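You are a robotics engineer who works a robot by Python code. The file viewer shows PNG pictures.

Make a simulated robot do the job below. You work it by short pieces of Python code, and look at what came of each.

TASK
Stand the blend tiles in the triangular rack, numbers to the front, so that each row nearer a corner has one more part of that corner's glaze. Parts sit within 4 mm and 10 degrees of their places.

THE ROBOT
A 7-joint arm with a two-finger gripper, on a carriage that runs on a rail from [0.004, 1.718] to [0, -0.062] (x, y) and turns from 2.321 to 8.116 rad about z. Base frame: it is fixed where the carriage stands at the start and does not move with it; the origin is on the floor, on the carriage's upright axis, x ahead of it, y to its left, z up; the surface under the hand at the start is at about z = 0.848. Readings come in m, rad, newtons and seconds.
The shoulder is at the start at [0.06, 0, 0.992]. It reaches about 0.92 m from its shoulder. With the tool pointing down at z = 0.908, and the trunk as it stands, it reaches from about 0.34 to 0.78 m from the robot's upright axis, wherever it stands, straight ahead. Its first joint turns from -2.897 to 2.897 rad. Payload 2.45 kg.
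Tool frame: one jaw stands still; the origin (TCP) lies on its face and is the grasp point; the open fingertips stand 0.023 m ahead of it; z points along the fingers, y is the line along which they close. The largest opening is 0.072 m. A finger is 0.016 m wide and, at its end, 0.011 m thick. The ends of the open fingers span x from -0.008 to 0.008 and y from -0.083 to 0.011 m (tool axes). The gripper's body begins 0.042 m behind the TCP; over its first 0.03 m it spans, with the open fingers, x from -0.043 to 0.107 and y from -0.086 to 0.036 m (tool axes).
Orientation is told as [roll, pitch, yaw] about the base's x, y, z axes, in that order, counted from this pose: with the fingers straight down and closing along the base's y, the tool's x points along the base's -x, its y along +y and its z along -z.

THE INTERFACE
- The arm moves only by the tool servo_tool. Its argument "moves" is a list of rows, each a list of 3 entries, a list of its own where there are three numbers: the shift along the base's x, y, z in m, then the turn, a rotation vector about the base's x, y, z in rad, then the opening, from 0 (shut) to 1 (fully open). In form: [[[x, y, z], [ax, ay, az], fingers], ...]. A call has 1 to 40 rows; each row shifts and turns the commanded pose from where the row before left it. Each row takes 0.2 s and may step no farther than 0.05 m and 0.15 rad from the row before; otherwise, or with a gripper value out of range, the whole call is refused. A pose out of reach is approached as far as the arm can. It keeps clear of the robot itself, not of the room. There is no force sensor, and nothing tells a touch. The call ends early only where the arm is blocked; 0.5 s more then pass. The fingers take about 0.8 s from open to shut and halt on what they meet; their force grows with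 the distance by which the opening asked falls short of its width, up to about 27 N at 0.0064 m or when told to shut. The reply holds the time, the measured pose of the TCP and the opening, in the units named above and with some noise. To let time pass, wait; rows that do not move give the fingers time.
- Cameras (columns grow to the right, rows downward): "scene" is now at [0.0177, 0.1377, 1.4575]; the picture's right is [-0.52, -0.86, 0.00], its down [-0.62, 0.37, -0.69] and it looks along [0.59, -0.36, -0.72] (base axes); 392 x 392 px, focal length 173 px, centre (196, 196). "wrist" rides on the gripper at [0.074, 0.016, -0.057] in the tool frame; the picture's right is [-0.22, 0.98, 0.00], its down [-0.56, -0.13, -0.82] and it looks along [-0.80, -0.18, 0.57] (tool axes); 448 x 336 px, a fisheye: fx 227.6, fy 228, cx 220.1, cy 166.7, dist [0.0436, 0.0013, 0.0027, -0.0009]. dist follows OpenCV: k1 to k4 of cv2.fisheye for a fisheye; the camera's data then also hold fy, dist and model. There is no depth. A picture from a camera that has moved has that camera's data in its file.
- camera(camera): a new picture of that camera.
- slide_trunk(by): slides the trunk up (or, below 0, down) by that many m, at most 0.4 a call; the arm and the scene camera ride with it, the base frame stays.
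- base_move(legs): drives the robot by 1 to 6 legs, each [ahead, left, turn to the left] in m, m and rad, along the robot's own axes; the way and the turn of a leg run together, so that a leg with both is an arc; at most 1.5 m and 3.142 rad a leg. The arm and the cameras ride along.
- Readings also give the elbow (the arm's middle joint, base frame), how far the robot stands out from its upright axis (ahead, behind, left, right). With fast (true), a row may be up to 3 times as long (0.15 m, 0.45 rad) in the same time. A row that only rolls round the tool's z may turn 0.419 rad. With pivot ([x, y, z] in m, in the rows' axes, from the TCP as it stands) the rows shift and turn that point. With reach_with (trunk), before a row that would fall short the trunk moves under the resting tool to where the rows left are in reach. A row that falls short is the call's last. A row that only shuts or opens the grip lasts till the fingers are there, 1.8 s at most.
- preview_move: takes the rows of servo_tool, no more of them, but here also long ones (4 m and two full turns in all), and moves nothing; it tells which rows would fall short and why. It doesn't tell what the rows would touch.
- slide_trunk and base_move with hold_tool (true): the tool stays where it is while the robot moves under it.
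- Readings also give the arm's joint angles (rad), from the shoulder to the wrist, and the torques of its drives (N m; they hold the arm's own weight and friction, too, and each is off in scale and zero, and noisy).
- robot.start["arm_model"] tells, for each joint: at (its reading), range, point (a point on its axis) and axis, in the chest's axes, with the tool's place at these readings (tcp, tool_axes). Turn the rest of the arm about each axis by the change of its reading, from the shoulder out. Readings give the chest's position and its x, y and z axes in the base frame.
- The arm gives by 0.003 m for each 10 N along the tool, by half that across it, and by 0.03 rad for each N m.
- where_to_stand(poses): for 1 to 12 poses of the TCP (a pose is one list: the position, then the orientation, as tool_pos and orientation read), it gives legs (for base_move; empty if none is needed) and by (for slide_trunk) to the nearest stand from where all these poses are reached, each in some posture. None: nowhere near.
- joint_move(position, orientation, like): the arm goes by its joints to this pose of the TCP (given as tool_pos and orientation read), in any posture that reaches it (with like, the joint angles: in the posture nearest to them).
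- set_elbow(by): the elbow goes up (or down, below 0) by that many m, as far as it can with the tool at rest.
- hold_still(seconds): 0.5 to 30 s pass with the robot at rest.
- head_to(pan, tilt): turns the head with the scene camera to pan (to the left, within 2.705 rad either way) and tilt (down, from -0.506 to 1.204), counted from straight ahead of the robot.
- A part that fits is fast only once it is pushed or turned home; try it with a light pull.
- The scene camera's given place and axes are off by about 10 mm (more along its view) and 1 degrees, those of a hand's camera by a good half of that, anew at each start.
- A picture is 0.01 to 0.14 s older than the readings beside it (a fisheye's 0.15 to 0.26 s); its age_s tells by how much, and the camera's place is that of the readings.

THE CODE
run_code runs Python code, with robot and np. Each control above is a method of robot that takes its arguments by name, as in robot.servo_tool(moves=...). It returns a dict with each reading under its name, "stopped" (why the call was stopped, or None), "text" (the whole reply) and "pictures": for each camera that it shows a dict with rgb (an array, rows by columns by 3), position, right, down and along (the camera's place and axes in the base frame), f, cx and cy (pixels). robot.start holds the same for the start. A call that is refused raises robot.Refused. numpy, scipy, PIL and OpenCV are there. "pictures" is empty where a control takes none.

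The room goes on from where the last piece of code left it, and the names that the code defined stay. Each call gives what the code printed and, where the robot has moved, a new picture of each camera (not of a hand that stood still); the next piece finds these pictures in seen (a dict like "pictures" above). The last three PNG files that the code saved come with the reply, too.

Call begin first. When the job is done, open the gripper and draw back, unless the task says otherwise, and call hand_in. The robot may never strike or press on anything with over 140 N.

Request:
begin()

```text
The code runs in /workdir/runs/start0.
t: 0.0
tool_pos: [0.3579, 0.2066, 1.1633]
orientation: [-0.001, 0.002, 0.0]
gripper_width: 0.0721
joint angles: [-0.576, 0.005, 0.033, 1.845, -0.45, 1.536, 0.159]
joint torques: [0.21, -9.78, -0.24, -7.94, -0.07, 0.09, 0.06]
elbow: [0.0927, 0.0228, 1.4016]
trunk travel left (down, up): [-0.475, 0.115]
robot x, y, heading: [-0.0015, -0.0011, -0.001]
stands out: [0.408, 0.228, 1.928, 0.272]
chest position: [0.0007, 0.0007, 0.9916]
chest axes: [[1.0, 0.0, 0.0], [0.0, 1.0, 0.0], [0.0, 0.0, 1.0]]
head pan, tilt: [-0.543, 0.806]
at 0 s; pictures: scene, wrist
```

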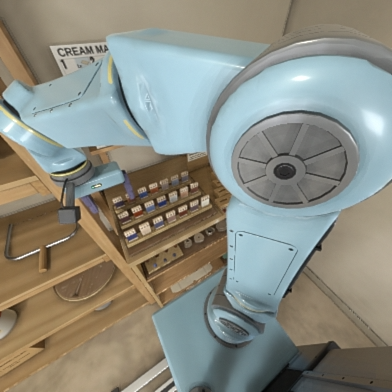

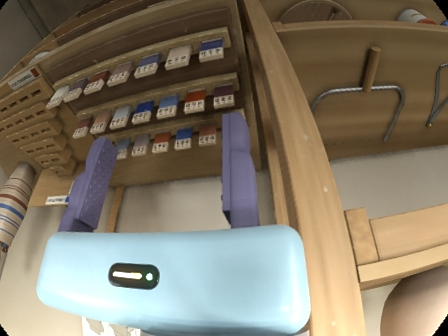

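```python
import numpy as np, cv2
from PIL import Image
st=robot.start
for k,v in st.items():
    if k not in('pictures',): print(k, v)
for n,p in st['pictures'].items():
    print(n,{k:v for k,v in p.items() if k!='rgb'})
def up(rgb,name,s=3,box=None):
    im=Image.fromarray(rgb)
    if box: im=im.crop(box)
    im=im.resize((int(im.width*s),int(im.height*s)),Image.BICUBIC)
    im.save(name)
up(st['pictures']['scene']['rgb'],'a.png',3)
up(st['pictures']['wrist']['rgb'][::-1,::-1],'b.png',3)
```

```text
stopped None
text t: 0.0
tool_pos: [0.3579, 0.2066, 1.1633]
orientation: [-0.001, 0.002, 0.0]
gripper_width: 0.0721
joint angles: [-0.576, 0.005, 0.033, 1.845, -0.45, 1.536, 0.159]
joint torques: [0.21, -9.78, -0.24, -7.94, -0.07, 0.09, 0.06]
elbow: [0.0927, 0.0228, 1.4016]
trunk travel left (down, up): [-0.475, 0.115]
robot x, y, heading: [-0.0015, -0.0011, -0.001]
stands out: [0.408, 0.228, 1.928, 0.272]
chest position: [0.0007, 0.0007, 0.9916]
chest axes: [[1.0, 0.0, 0.0], [0.0, 1.0, 0.0], [0.0, 0.0, 1.0]]
head pan, tilt: [-0.543, 0.806]
t 0.0
tool_pos [0.3579, 0.2066, 1.1633]
orientation [-0.001, 0.002, 0.0]
gripper_width 0.0721
joint angles [-0.576, 0.005, 0.033, 1.845, -0.45, 1.536, 0.159]
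joint torques [0.21, -9.78, -0.24, -7.94, -0.07, 0.09, 0.06]
elbow [0.0927, 0.0228, 1.4016]
trunk travel left (down, up) [-0.475, 0.115]
robot x, y, heading [-0.0015, -0.0011, -0.001]
stands out [0.408, 0.228, 1.928, 0.272]
chest position [0.0007, 0.0007, 0.9916]
chest axes [[1.0, 0.0, 0.0], [0.0, 1.0, 0.0], [0.0, 0.0, 1.0]]
head pan, tilt [-0.543, 0.806]
arm_model {'at': [-0.57561, 0.00593, 0.03246, 1.84464, -0.44995, 1.53589, 0.1583], 'range': [[-2.86234, 2.86234], [-1.46608, 2.05949], [-2.56563, 2.56563], [0.03491, 2.56563], [-2.86234, 2.86234], [-2.86234, 2.86234], [-3.00197, 3.00197]], 'point': [[0.06, 0.0, -0.1684], [0.06, 0.0, 0.0], [0.0606, 0.0004, 0.1218], [0.0935, 0.0232, 0.4056], [0.184, 0.0862, 0.4138], [0.3578, 0.2072, 0.3529], [0.3578, 0.2072, 0.2829]], 'axis': [[0.0, 0.0, -1.0], [-0.5443, 0.8389, 0.0], [0.005, 0.0033, 1.0], [-0.5712, 0.8208, 0.0002], [0.7889, 0.549, -0.2762], [-0.1362, 0.8553, -0.5], [0.0, 0.0002, -1.0]], 'slides': [False, False, False, False, False, False, False], 'tcp': [0.3578, 0.2072, 0.1713], 'tool_axes': [[-1.0, 0.0002, 0.0], [0.0002, 1.0, 0.0002], [0.0, 0.0002, -1.0]]}
scene {'position': array([0.0177, 0.1377, 1.4575]), 'right': array([-0.5166, -0.8562,  0.    ]), 'down': array([-0.6182,  0.373 , -0.6919]), 'along': array([ 0.5924, -0.3574, -0.722 ]), 'f': 173.4, 'cx': 196.0, 'cy': 196.0, 'age_s': 0.128}
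wrist {'position': array([0.2846, 0.2235, 1.2199]), 'right': array([ 2.181e-01,  9.760e-01, -3.000e-04]), 'down': array([ 0.5595, -0.1248,  0.8194]), 'along': array([ 0.7997, -0.1788, -0.5732]), 'f': 227.6, 'cx': 220.1, 'cy': 166.7, 'fy': 228.0, 'dist': array([ 0.0436,  0.0013,  0.0027, -0.0009]), 'model': 'fisheye', 'age_s': 0.225}
at 0 s; pictures: a.png, b.png
```

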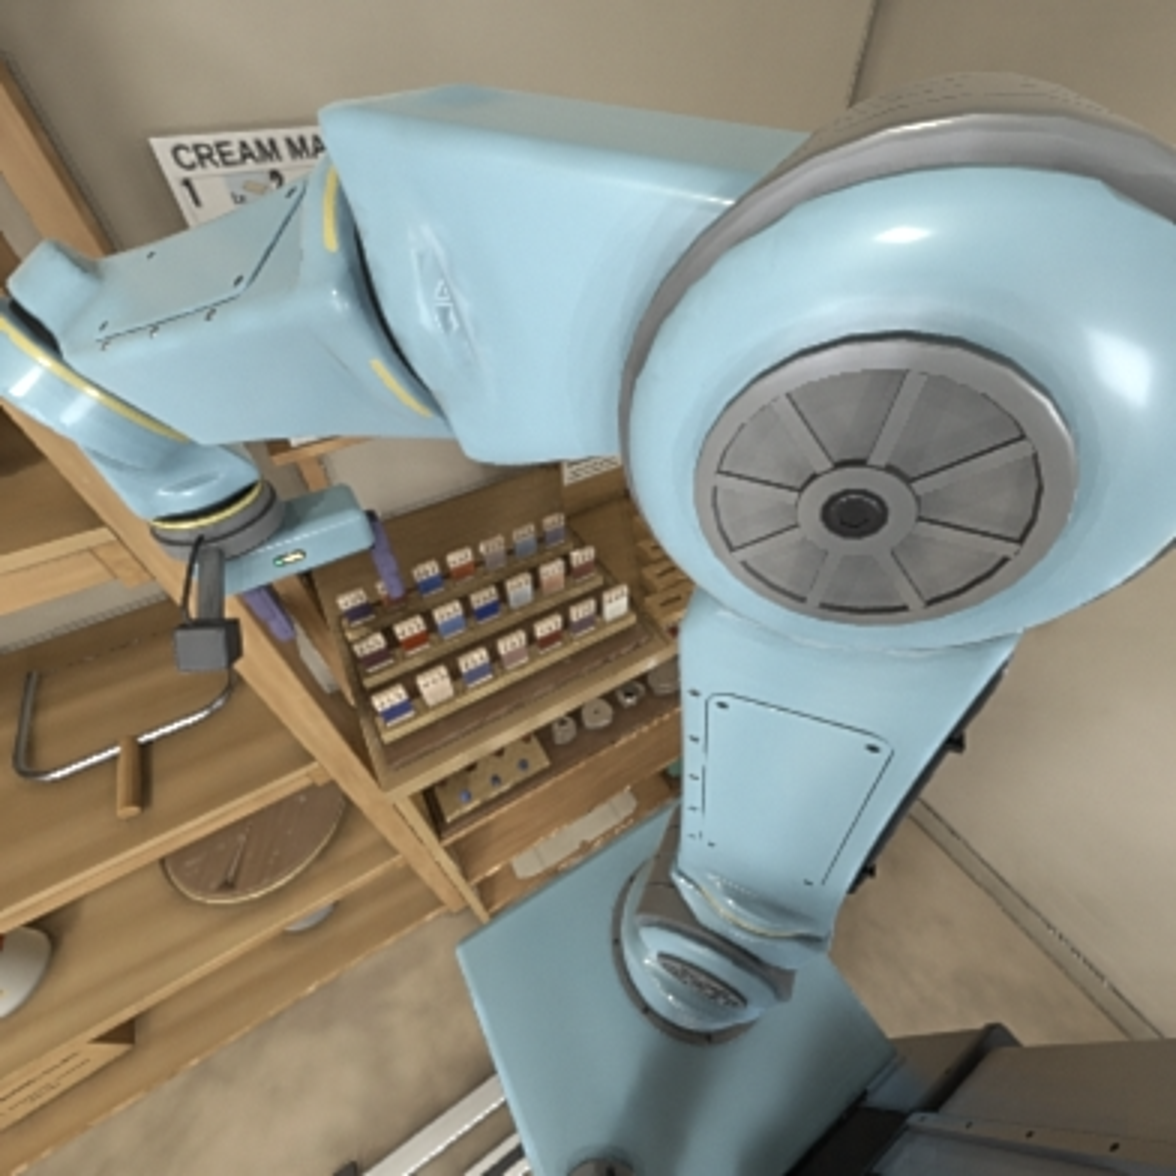

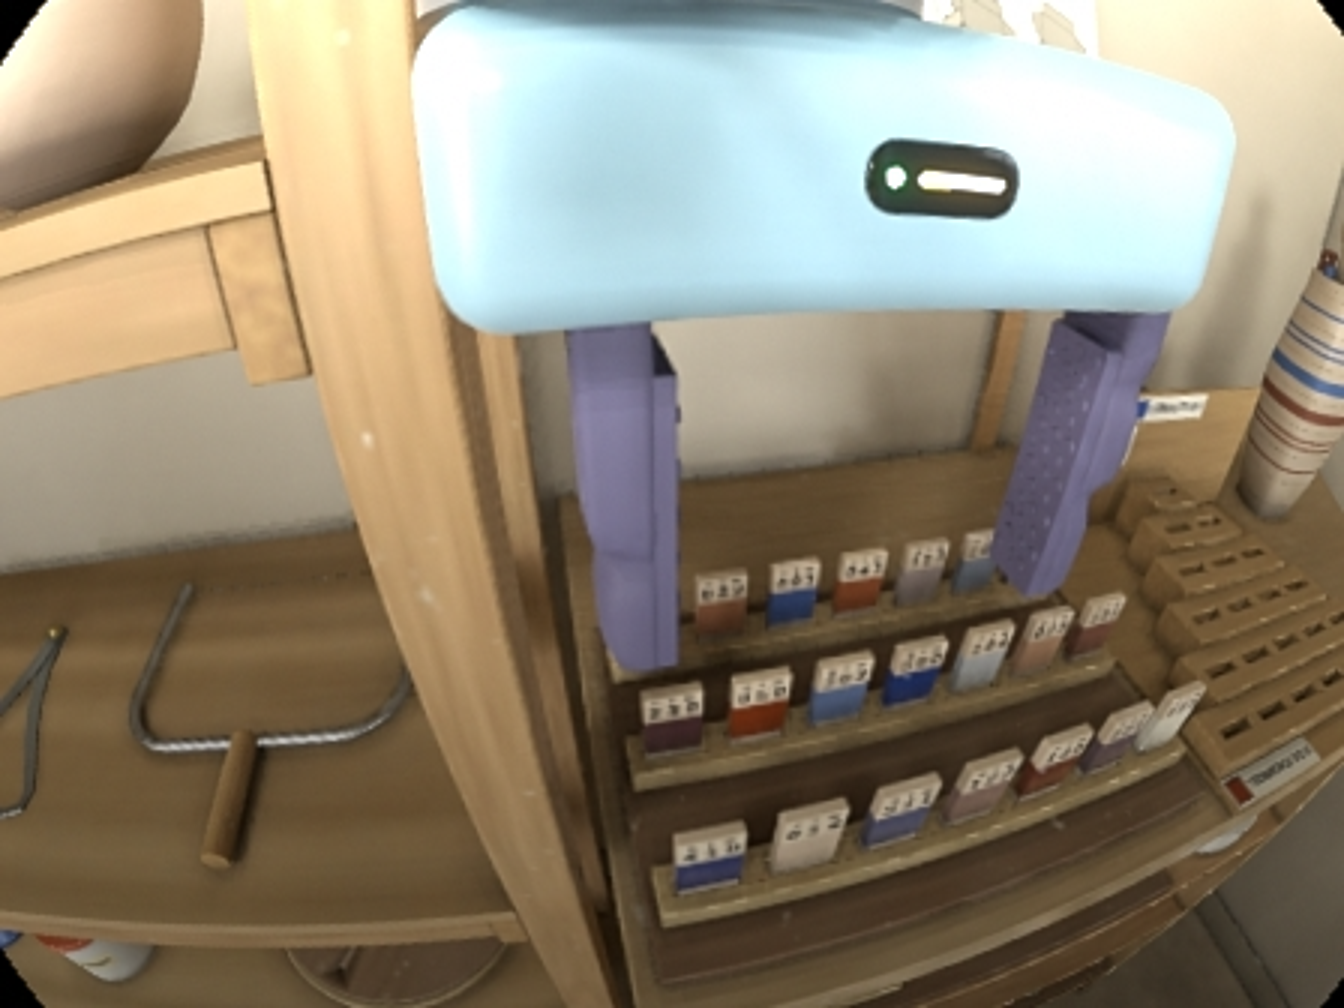

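```python
import time
from scipy.spatial.transform import Rotation as Rot
def camR(p): return np.array([p['right'],p['down'],p['along']]).T
def ray(p,u,v):
    if p.get('model')=='fisheye':
        x=(u-p['cx'])/p['f']; y=(v-p['cy'])/p['fy']
        rd=np.hypot(x,y); th=rd; k=p['dist']
        for _ in range(10):
            t2=th*th
            f=th*(1+k[0]*t2+k[1]*t2**2+k[2]*t2**3+k[3]*t2**4)-rd
            df=1+3*k[0]*t2+5*k[1]*t2**2+7*k[2]*t2**3+9*k[3]*t2**4
            th-=f/df
        s=np.sin(th)/max(rd,1e-9)
        d=np.array([x*s,y*s,np.cos(th)])
    else:
        d=np.array([(u-p['cx'])/p['f'],(v-p['cy'])/p['f'],1.]); d/=np.linalg.norm(d)
    return camR(p)@d
def proj(p,X):
    X=np.asarray(X,float); c=(X-p['position'])@camR(p)
    if p.get('model')=='fisheye':
        r=np.hypot(c[...,0],c[...,1]); th=np.arctan2(r,c[...,2]); k=p['dist']; t2=th*th
        td=th*(1+k[0]*t2+k[1]*t2**2+k[2]*t2**3+k[3]*t2**4)
        s=td/np.maximum(r,1e-9)
        return np.stack([p['cx']+p['f']*c[...,0]*s,p['cy']+p['fy']*c[...,1]*s],-1)
    return np.stack([p['cx']+p['f']*c[...,0]/c[...,2],p['cy']+p['f']*c[...,1]/c[...,2]],-1)
def tri(obs):
    A=np.zeros((3,3));b=np.zeros(3)
    for p,u,v in obs:
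        d=ray(p,u,v);M=np.eye(3)-np.outer(d,d);A+=M;b+=M@p['position']
    X=np.linalg.solve(A,b)
    return X,[np.round(proj(p,X)-[u,v],1) for p,u,v in obs]
S0=st['pictures']['scene'];W0=st['pictures']['wrist']
def wf(u,v,s=3): return (447-((u+.5)/s-.5),335-((v+.5)/s-.5))
for a,b in [((708,850),(390,695)),((672,700),(370,643)),((1185,697),(614,593)),((720,585),(392,585)),((1105,608),(583,555))]:
    print(tri([(W0,*wf(*a)),(S0,b[0]/3,b[1]/3)]))
r=robot.head_to(pan=0.0,tilt=0.45)
print(r['text']); up(r['pictures']['scene']['rgb'],'a.png',3)
```

```text
(array([0.4425311 , 0.17104065, 0.89711109]), [array([-2.2,  2.7]), array([-0.7,  1.3])])
(array([0.55585589, 0.16837422, 0.87922281]), [array([-0.4,  1.1]), array([-0.1,  0.5])])
(array([ 0.44325498, -0.16390898,  0.89855299]), [array([-0.2,  1.9]), array([0.1, 0.9])])
(array([0.66715042, 0.10740683, 0.86681869]), [array([0. , 0.3]), array([0. , 0.1])])
(array([ 0.54460671, -0.17164957,  0.89049456]), [array([-0. ,  1.7]), array([0.1, 0.8])])
t: 1.4
tool_pos: [0.3579, 0.2066, 1.1633]
orientation: [-0.001, 0.002, 0.0]
gripper_width: 0.0721
joint angles: [-0.576, 0.005, 0.033, 1.845, -0.45, 1.536, 0.159]
joint torques: [0.5, -9.66, -0.04, -7.99, -0.1, 0.09, 0.08]
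elbow: [0.0927, 0.0228, 1.4016]
trunk travel left (down, up): [-0.475, 0.115]
robot x, y, heading: [-0.0015, -0.0011, -0.001]
stands out: [0.408, 0.228, 1.928, 0.272]
chest position: [0.0007, 0.0007, 0.9916]
chest axes: [[1.0, 0.0, 0.0], [0.0, 1.0, 0.0], [0.0, 0.0, 1.0]]
head pan, tilt: [-0.002, 0.452]
Traceback (most recent call last):
  File "code2", line 38, in <module>
    print(r['text']); up(r['pictures']['scene']['rgb'],'a.png',3)
                         ~~~~~~~~~~~~~^^^^^^^^^
KeyError: 'scene'
at 1 s; pictures: scene, wrist
```

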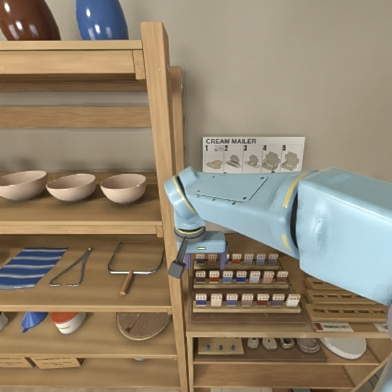

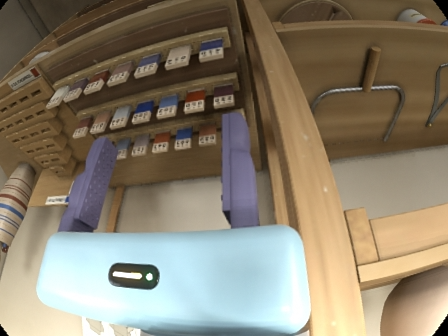

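```python
R0=np.diag([-1.,1,-1])
def toolR(o): return Rot.from_euler('xyz',o).as_matrix()@R0
def rpy(R): return Rot.from_matrix(R@R0.T).as_euler('xyz')
class C: pass
cmd=C(); cmd.p=np.array([0.3579,0.2066,1.1633]); cmd.R=toolR([0,0,0]); cmd.g=1.0
last=None
def rows_to(p,R=None,g=None,step=0.04,astep=0.12,p0=None,R0_=None,nmin=1):
    p0=cmd.p if p0 is None else p0; Ra=cmd.R if R0_ is None else R0_
    R=Ra if R is None else R; g=cmd.g if g is None else g
    d=np.asarray(p,float)-p0; rv=Rot.from_matrix(R@Ra.T).as_rotvec()
    n=int(max(nmin,np.ceil(np.linalg.norm(d)/step),np.ceil(np.linalg.norm(rv)/astep)))
    return [[(d/n).tolist(),(rv/n).tolist(),float(g)] for _ in range(n)]
def go(p,R=None,g=None,step=0.04,astep=0.12,verbose=True,**kw):
    global last
    rows=rows_to(p,R,g,step,astep)
    for i in range(0,len(rows),40):
        last=robot.servo_tool(moves=rows[i:i+40],**kw)
        if last['stopped']: print('STOPPED',last['stopped']); break
    cmd.p=np.array(p,float)
    if R is not None: cmd.R=R
    if g is not None: cmd.g=g
    if verbose: print('at',last['tool_pos'],last['orientation'],'g',last['gripper_width'],'err',np.round((np.array(last['tool_pos'])-cmd.p)*1000,1),'q',last['joint angles'])
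    return last
def shot(cam='wrist',wait=0.5):
    if wait: robot.hold_still(seconds=wait)
    r=robot.camera(camera=cam); p=dict(r['pictures'][cam])
    for k in ('tool_pos','orientation','gripper_width'): p[k]=r.get(k)
    return p
r=go([0.36,0.0,1.16]); print(r['text']); print(r['pictures'].keys())
W1=shot(); print({k:v for k,v in W1.items() if k!='rgb'})
up(W1['rgb'][::-1,::-1],'a.png',3)
go([0.36,-0.3,1.16])
W2=shot()
up(W2['rgb'][::-1,::-1],'b.png',3)
```

```text
at [0.3569, 0.0029, 1.1616] [0.001, 0.002, 0.0] g 0.0721 err [-3.1  2.9  1.6] q [-0.323, -0.159, -0.271, 2.014, -0.487, 1.524, -0.377]
t: 3.0
tool_pos: [0.3569, 0.0029, 1.1616]
orientation: [0.001, 0.002, 0.0]
gripper_width: 0.0721
joint angles: [-0.323, -0.159, -0.271, 2.014, -0.487, 1.524, -0.377]
joint torques: [-0.15, -5.74, 0.44, -8.15, -0.17, 0.06, 0.1]
elbow: [0.0363, -0.017, 1.4027]
joints allow a turn about the tool's z of: [3.491, -3.316]
trunk travel left (down, up): [-0.475, 0.115]
robot x, y, heading: [-0.0015, -0.0011, -0.001]
stands out: [0.415, 0.228, 1.928, 0.272]
chest position: [0.0006, 0.0008, 0.9916]
chest axes: [[1.0, 0.0, 0.0001], [0.0, 1.0, -0.0001], [-0.0001, 0.0001, 1.0]]
head pan, tilt: [-0.002, 0.452]
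dict_keys([])
{'position': array([0.2852, 0.0201, 1.2177]), 'right': array([0.2181, 0.9759, 0.0017]), 'down': array([ 0.5585, -0.1262,  0.8199]), 'along': array([ 0.8003, -0.1778, -0.5726]), 'f': 227.6, 'cx': 220.1, 'cy': 166.7, 'fy': 228.0, 'dist': array([ 0.0436,  0.0013,  0.0027, -0.0009]), 'model': 'fisheye', 'age_s': 0.247, 'tool_pos': None, 'orientation': None, 'gripper_width': None}
at [0.3581, -0.3002, 1.1598] [0.001, 0.002, 0.0] g 0.0721 err [-1.9 -0.2 -0.2] q [0.155, 0.197, -0.754, 1.677, -0.326, 1.58, -1.403]
at 6 s; pictures: scene, wrist, a.png, b.png
```

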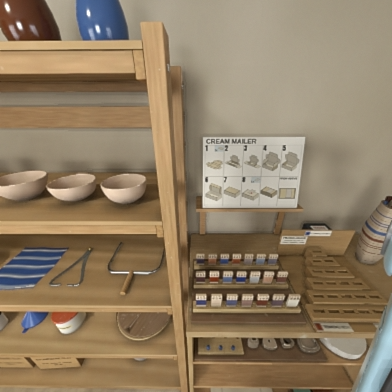

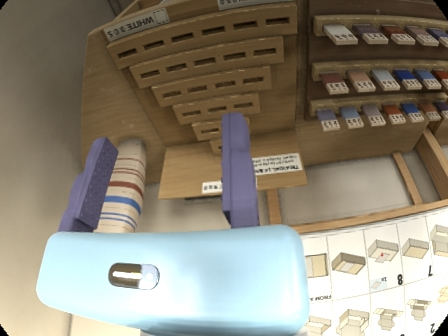

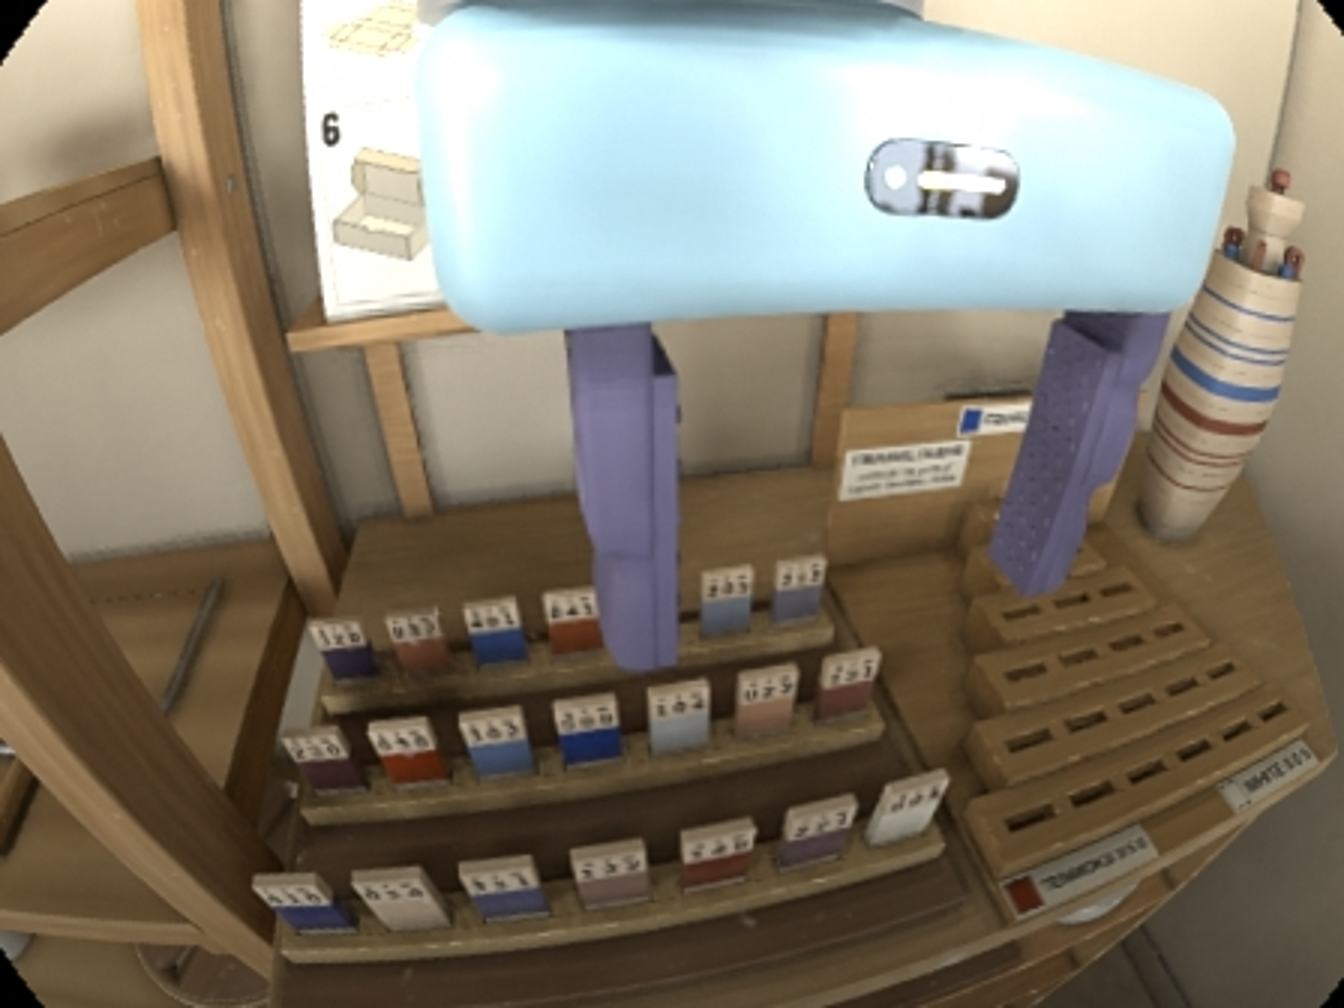

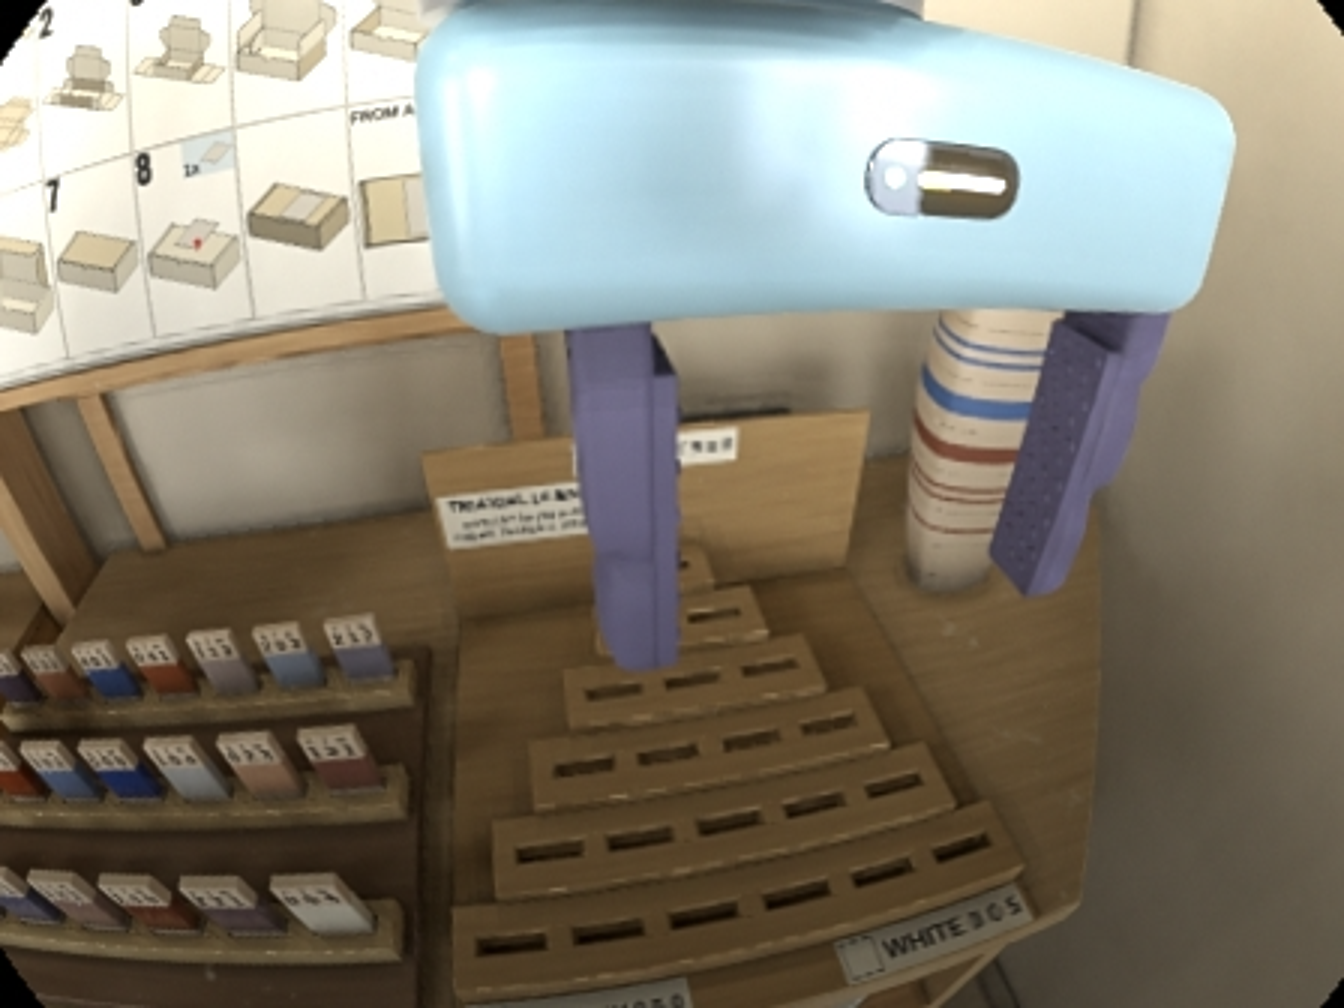

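```python
pts={'t004 topL':((897,779),(272,876)),'t004 topR':((946,770),(336,872)),'t131 TL':((828,653),(297,731)),'t212 TL':((780,560),(323,620)),
'board TL':((843,408),(423,454)),'slot r6 1':((1031,818),(512,942)),'slot r6 6':((1272,711),(962,847)),'slot r5 1':((1028,744),(548,852)),'slot r4 1':((1025,672),(583,767)),'slot r3 1':((1018,612),(612,691)),'slot r3 3':((1115,590),(770,666)),'vase bot':((1165,537),(945,590)),'ledge R':((945,840),(402,935))}
for k,(a,b) in pts.items():
    X,e=tri([(W1,*wf(*a)),(W2,*wf(*b))]); print(k,np.round(X,4),e)
S1=shot('scene',0)
up(S1['rgb'],'a.png',6,(180,200,392,380))
```

```text
t004 topL [ 0.435  -0.1212  0.9303] [array([-0. , -0.3]), array([-0. ,  0.3])]
t004 topR [ 0.4369 -0.1519  0.9244] [array([0.2, 0.8]), array([-0.1, -0.9])]
t131 TL [ 0.5247 -0.1193  0.9288] [array([-0.1, -0.7]), array([0.1, 0.7])]
t212 TL [ 0.6125 -0.1198  0.929 ] [array([-0. , -0.1]), array([0. , 0.1])]
board TL [ 0.696  -0.1941  0.9927] [array([-0. , -0.2]), array([0.1, 0.2])]
slot r6 1 [ 0.4188 -0.2237  0.8622] [array([0.2, 0.6]), array([-0.1, -0.7])]
slot r6 6 [ 0.4152 -0.4755  0.8607] [array([0.1, 0.3]), array([-0.1, -0.4])]
slot r5 1 [ 0.4657 -0.2483  0.8679] [array([0.2, 0.7]), array([-0.1, -0.9])]
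slot r4 1 [ 0.5141 -0.2746  0.8765] [array([0.1, 0.2]), array([-0. , -0.3])]
slot r3 1 [ 0.5634 -0.2993  0.8827] [array([0. , 0.1]), array([-0. , -0.2])]
slot r3 3 [ 0.5611 -0.4022  0.8825] [array([0.1, 0.4]), array([-0. , -0.5])]
vase bot [ 0.6593 -0.6058  0.8229] [array([-0.2, -0.6]), array([0.2, 0.6])]
ledge R [ 0.4263 -0.1651  0.8626] [array([0.5, 1.7]), array([-0.2, -2. ])]
at 6 s; pictures: a.png
```

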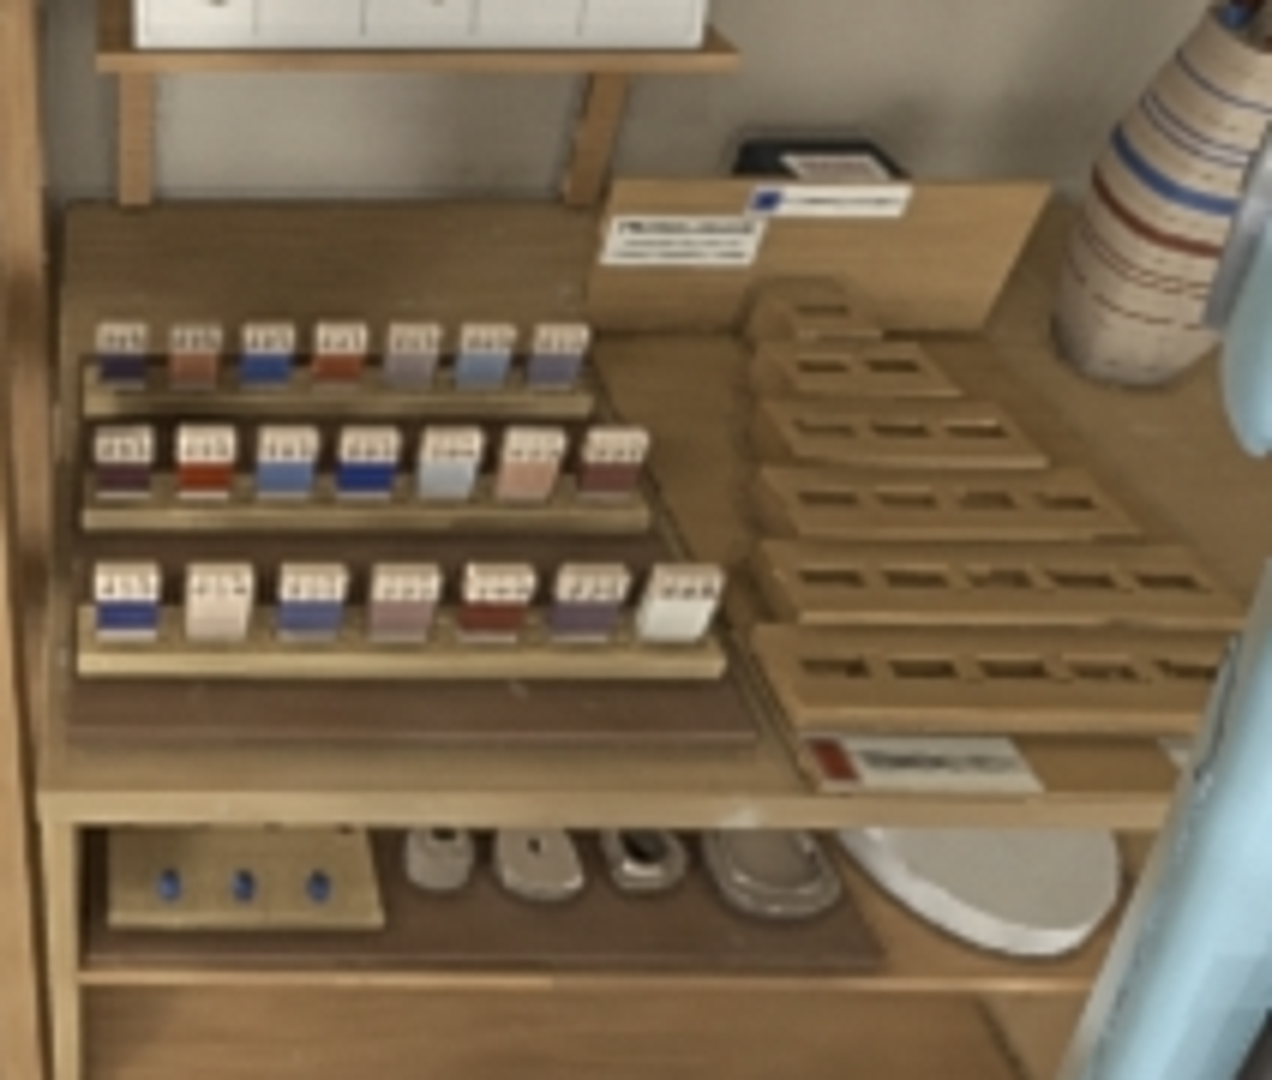

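```python
SH={}
def shot(cam='wrist',wait=0.5,name=None):
    h=robot.hold_still(seconds=max(wait,0.5))
    r=robot.camera(camera=cam); p=dict(r['pictures'][cam])
    for k in ('tool_pos','orientation','gripper_width','joint angles'): p[k]=h.get(k)
    p['cmdp']=cmd.p.copy(); p['cmdR']=cmd.R.copy()
    if name: SH[name]=p
    return p
def rect(p,o,eu,ev,w,h,res):
    # plane picture: origin o top-left, eu right, ev down, sizes in m
    nu,nv=int(round(w/res)),int(round(h/res))
    U,V=np.meshgrid(np.arange(nu)*res,np.arange(nv)*res)
    X=np.asarray(o)+U[...,None]*np.asarray(eu)+V[...,None]*np.asarray(ev)
    uv=proj(p,X).astype(np.float32)
    return cv2.remap(p['rgb'],uv[...,0],uv[...,1],cv2.INTER_CUBIC)
def fl(p,name,s=3,box=None): up(np.ascontiguousarray(p['rgb'][::-1,::-1]),name,s,box)
go([0.42,-0.27,1.06]); p=shot(name='r1'); fl(p,'a.png')
go([0.56,-0.22,1.04]); p=shot(name='r2'); fl(p,'b.png')
go([0.60,-0.16,1.02]); p=shot(name='r3'); fl(p,'c.png')
print({k:v for k,v in p.items() if k!='rgb'})
```

```text
at [0.4171, -0.2686, 1.0596] [0.001, 0.002, 0.0] g 0.0721 err [-2.9  1.4 -0.4] q [0.073, 0.353, -0.735, 1.817, -0.086, 1.265, -1.257]
at [0.5592, -0.2172, 1.0392] [-0.001, 0.004, 0.0] g 0.0721 err [-0.8  2.8 -0.8] q [0.0, 0.597, -0.653, 1.487, -0.024, 1.403, -1.112]
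at [0.5997, -0.1595, 1.0226] [-0.001, 0.002, 0.0] g 0.0721 err [-0.3  0.5  2.6] q [-0.094, 0.651, -0.627, 1.443, 0.0, 1.389, -0.983]
{'position': array([ 0.5264, -0.1425,  1.0786]), 'right': array([0.2175, 0.9761, 0.0016]), 'down': array([ 0.5582, -0.1257,  0.8201]), 'along': array([ 0.8007, -0.1775, -0.5721]), 'f': 227.6, 'cx': 220.1, 'cy': 166.7, 'fy': 228.0, 'dist': array([ 0.0436,  0.0013,  0.0027, -0.0009]), 'model': 'fisheye', 'age_s': 0.249, 'tool_pos': [0.5995, -0.159, 1.0201], 'orientation': [-0.001, 0.002, 0.0], 'gripper_width': 0.0721, 'joint angles': [-0.093, 0.653, -0.627, 1.443, 0.002, 1.389, -0.984], 'cmdp': array([ 0.6 , -0.16,  1.02]), 'cmdR': array([[-1.,  0.,  0.],
       [ 0.,  1.,  0.],
       [ 0.,  0., -1.]])}
at 11 s; pictures: scene, wrist, a.png, b.png, c.png
```

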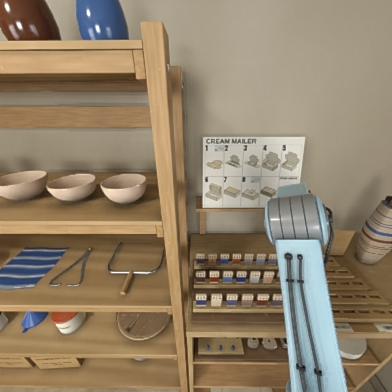

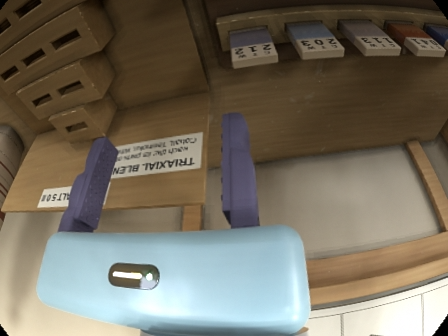

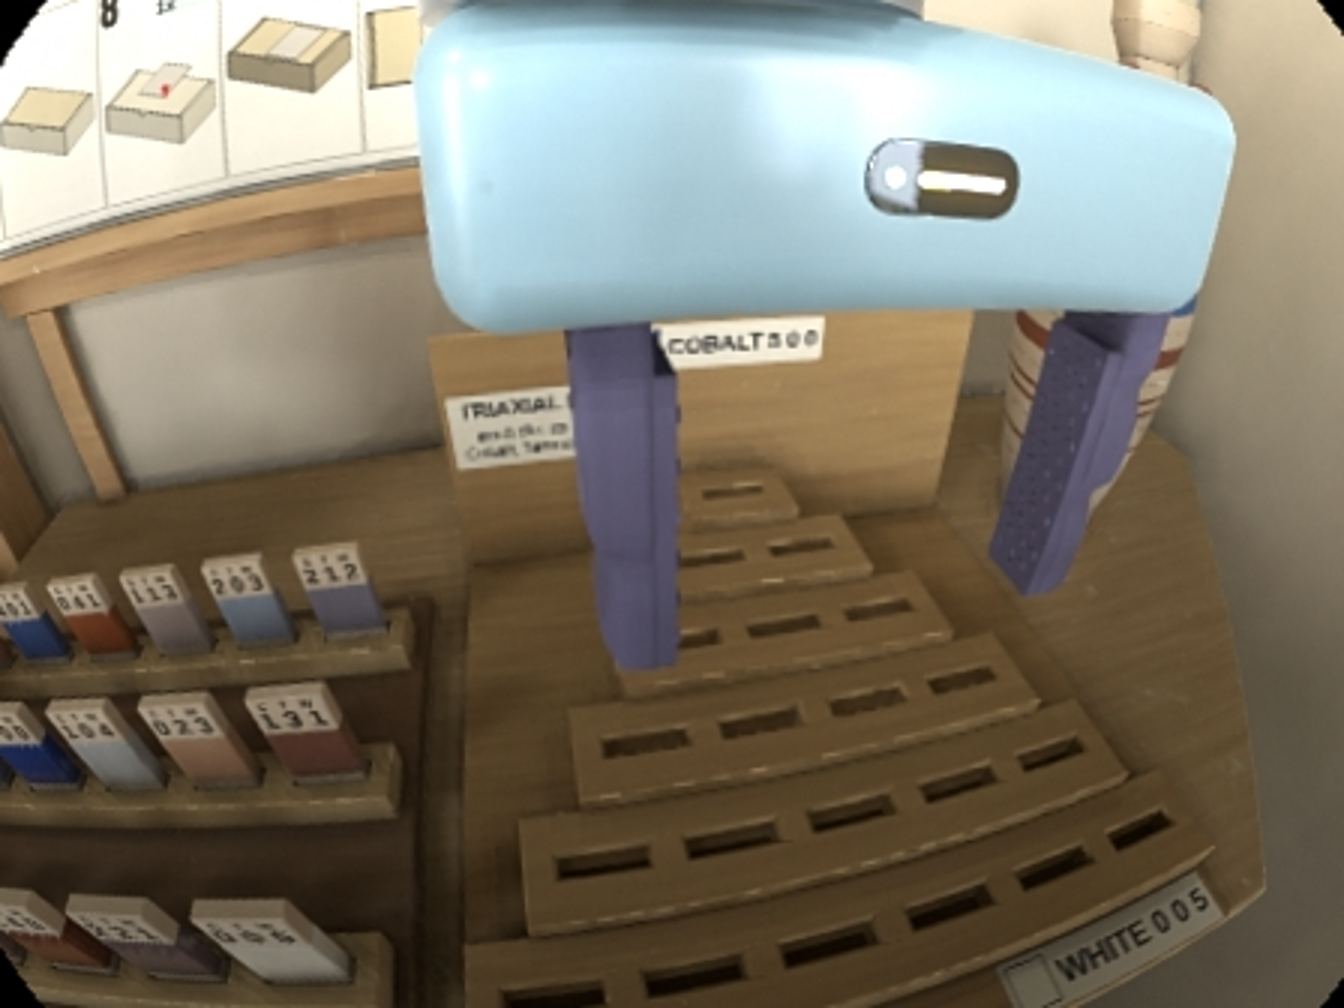

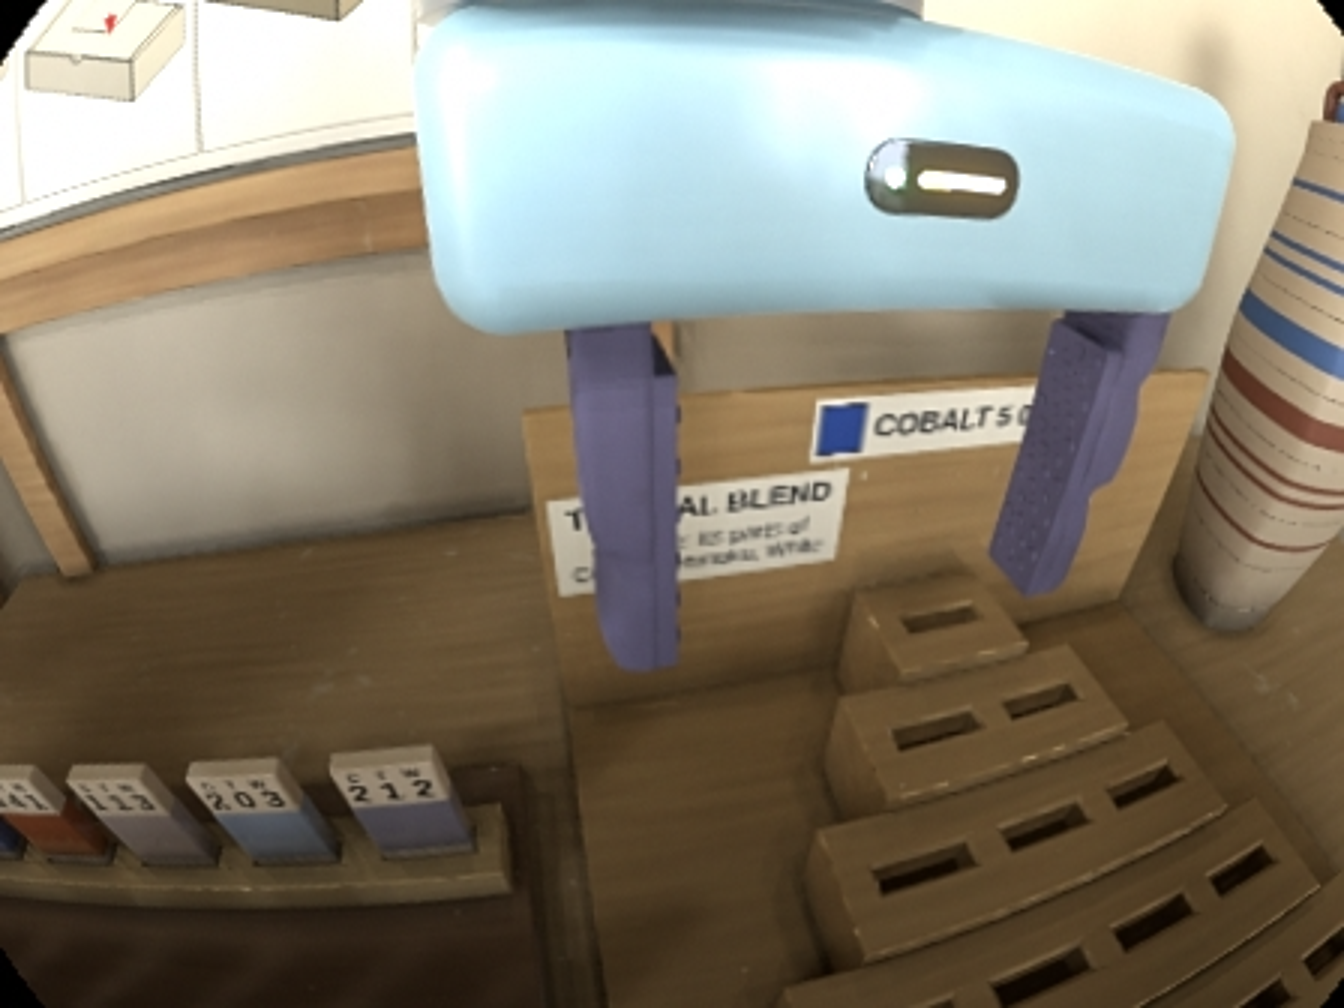

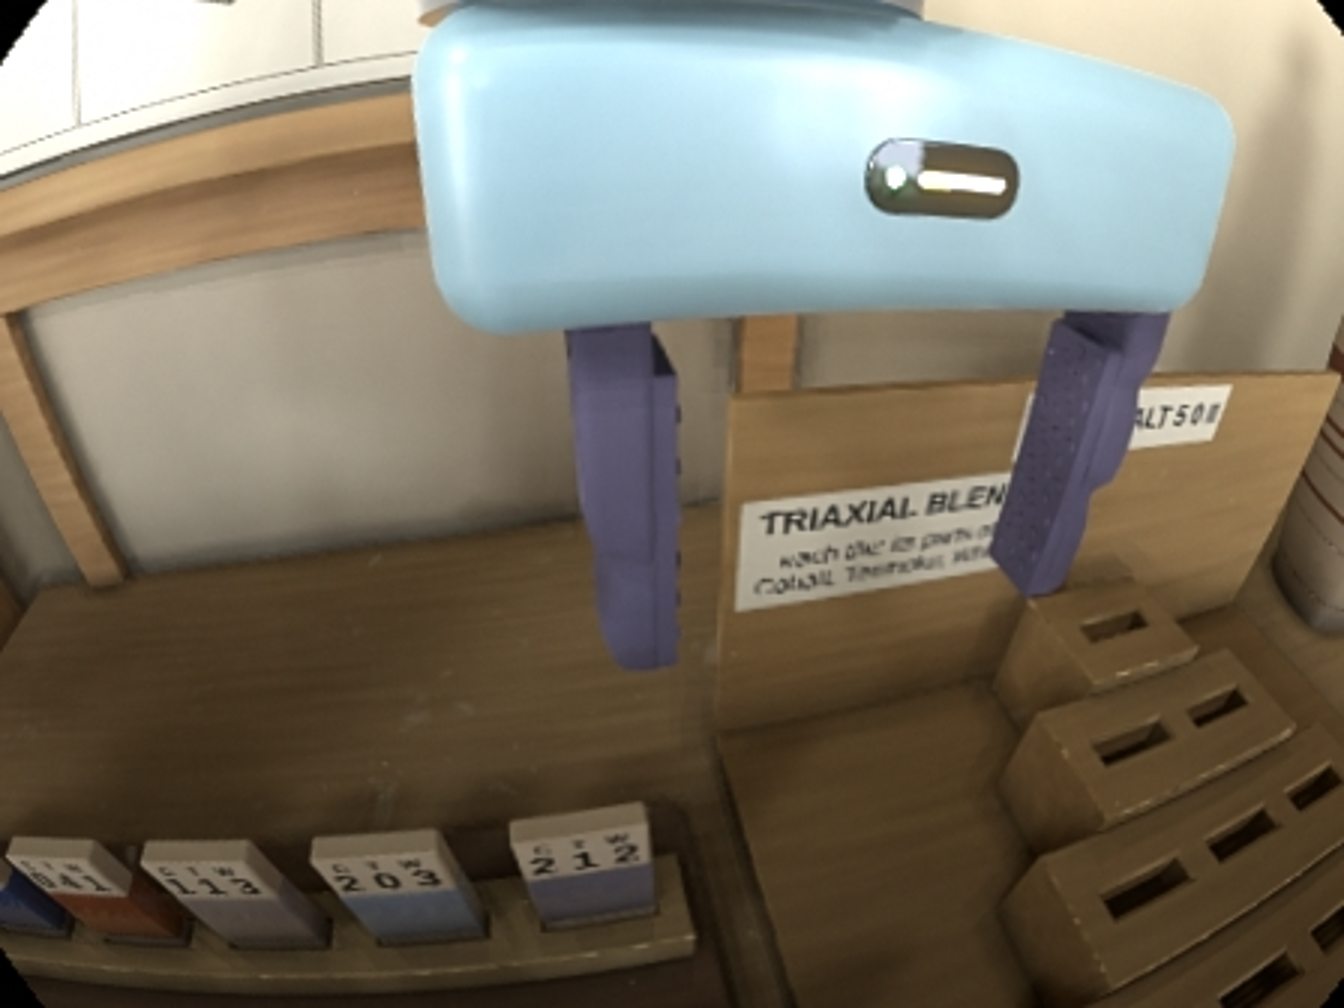

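```python
for nm,P in [('t1',[0.56,-0.04,1.02]),('t2',[0.55,0.08,1.02]),('t3',[0.46,0.08,1.02]),('t4',[0.46,-0.06,1.02]),('t5',[0.38,-0.06,1.02]),('t6',[0.38,0.08,1.02])]:
    go(P); shot(name=nm)
def pair(names,out,s=3,box=(60,150,448,336)):
    ims=[Image.fromarray(np.ascontiguousarray(SH[n]['rgb'][::-1,::-1])).crop(box) for n in names]
    W=Image.new('RGB',(ims[0].width,sum(i.height for i in ims)))
    y=0
    for i in ims: W.paste(i,(0,y)); y+=i.height
    W.resize((W.width*s,W.height*s),Image.BICUBIC).save(out)
pair(['t1','t2'],'a.png',3,(0,160,448,336));pair(['t4','t3'],'b.png',3,(0,160,448,336));pair(['t5','t6'],'c.png',3,(0,160,448,336))
```

```text
at [0.5594, -0.0384, 1.0178] [-0.001, 0.0, -0.002] g 0.0721 err [-0.6  1.6 -2.2] q [-0.396, 0.517, -0.674, 1.703, 0.023, 1.234, -0.737]
at [0.5491, 0.0798, 1.0207] [-0.002, 0.002, -0.002] g 0.0721 err [-0.9 -0.2  0.7] q [-0.642, 0.501, -0.679, 1.716, 0.01, 1.237, -0.496]
at [0.4594, 0.08, 1.0224] [-0.001, 0.0, 0.0] g 0.0721 err [-0.6  0.   2.4] q [-0.798, 0.291, -0.721, 2.016, -0.045, 1.07, -0.339]
at [0.4606, -0.0606, 1.0205] [0.001, 0.002, 0.0] g 0.0721 err [ 0.6 -0.6  0.5] q [-0.489, 0.302, -0.771, 2.028, -0.019, 1.068, -0.716]
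at [0.3814, -0.0584, 1.0195] [-0.001, 0.0, -0.002] g 0.0721 err [ 1.4  1.6 -0.5] q [-0.593, 0.084, -0.815, 2.267, -0.168, 0.953, -0.529]
at [0.3803, 0.0816, 1.0178] [-0.002, 0.002, 0.0] g 0.0721 err [ 0.3  1.6 -2.2] q [-0.827, 0.089, -0.609, 2.251, -0.187, 0.956, -0.079]
at 20 s; pictures: scene, wrist, a.png, b.png, c.png
```

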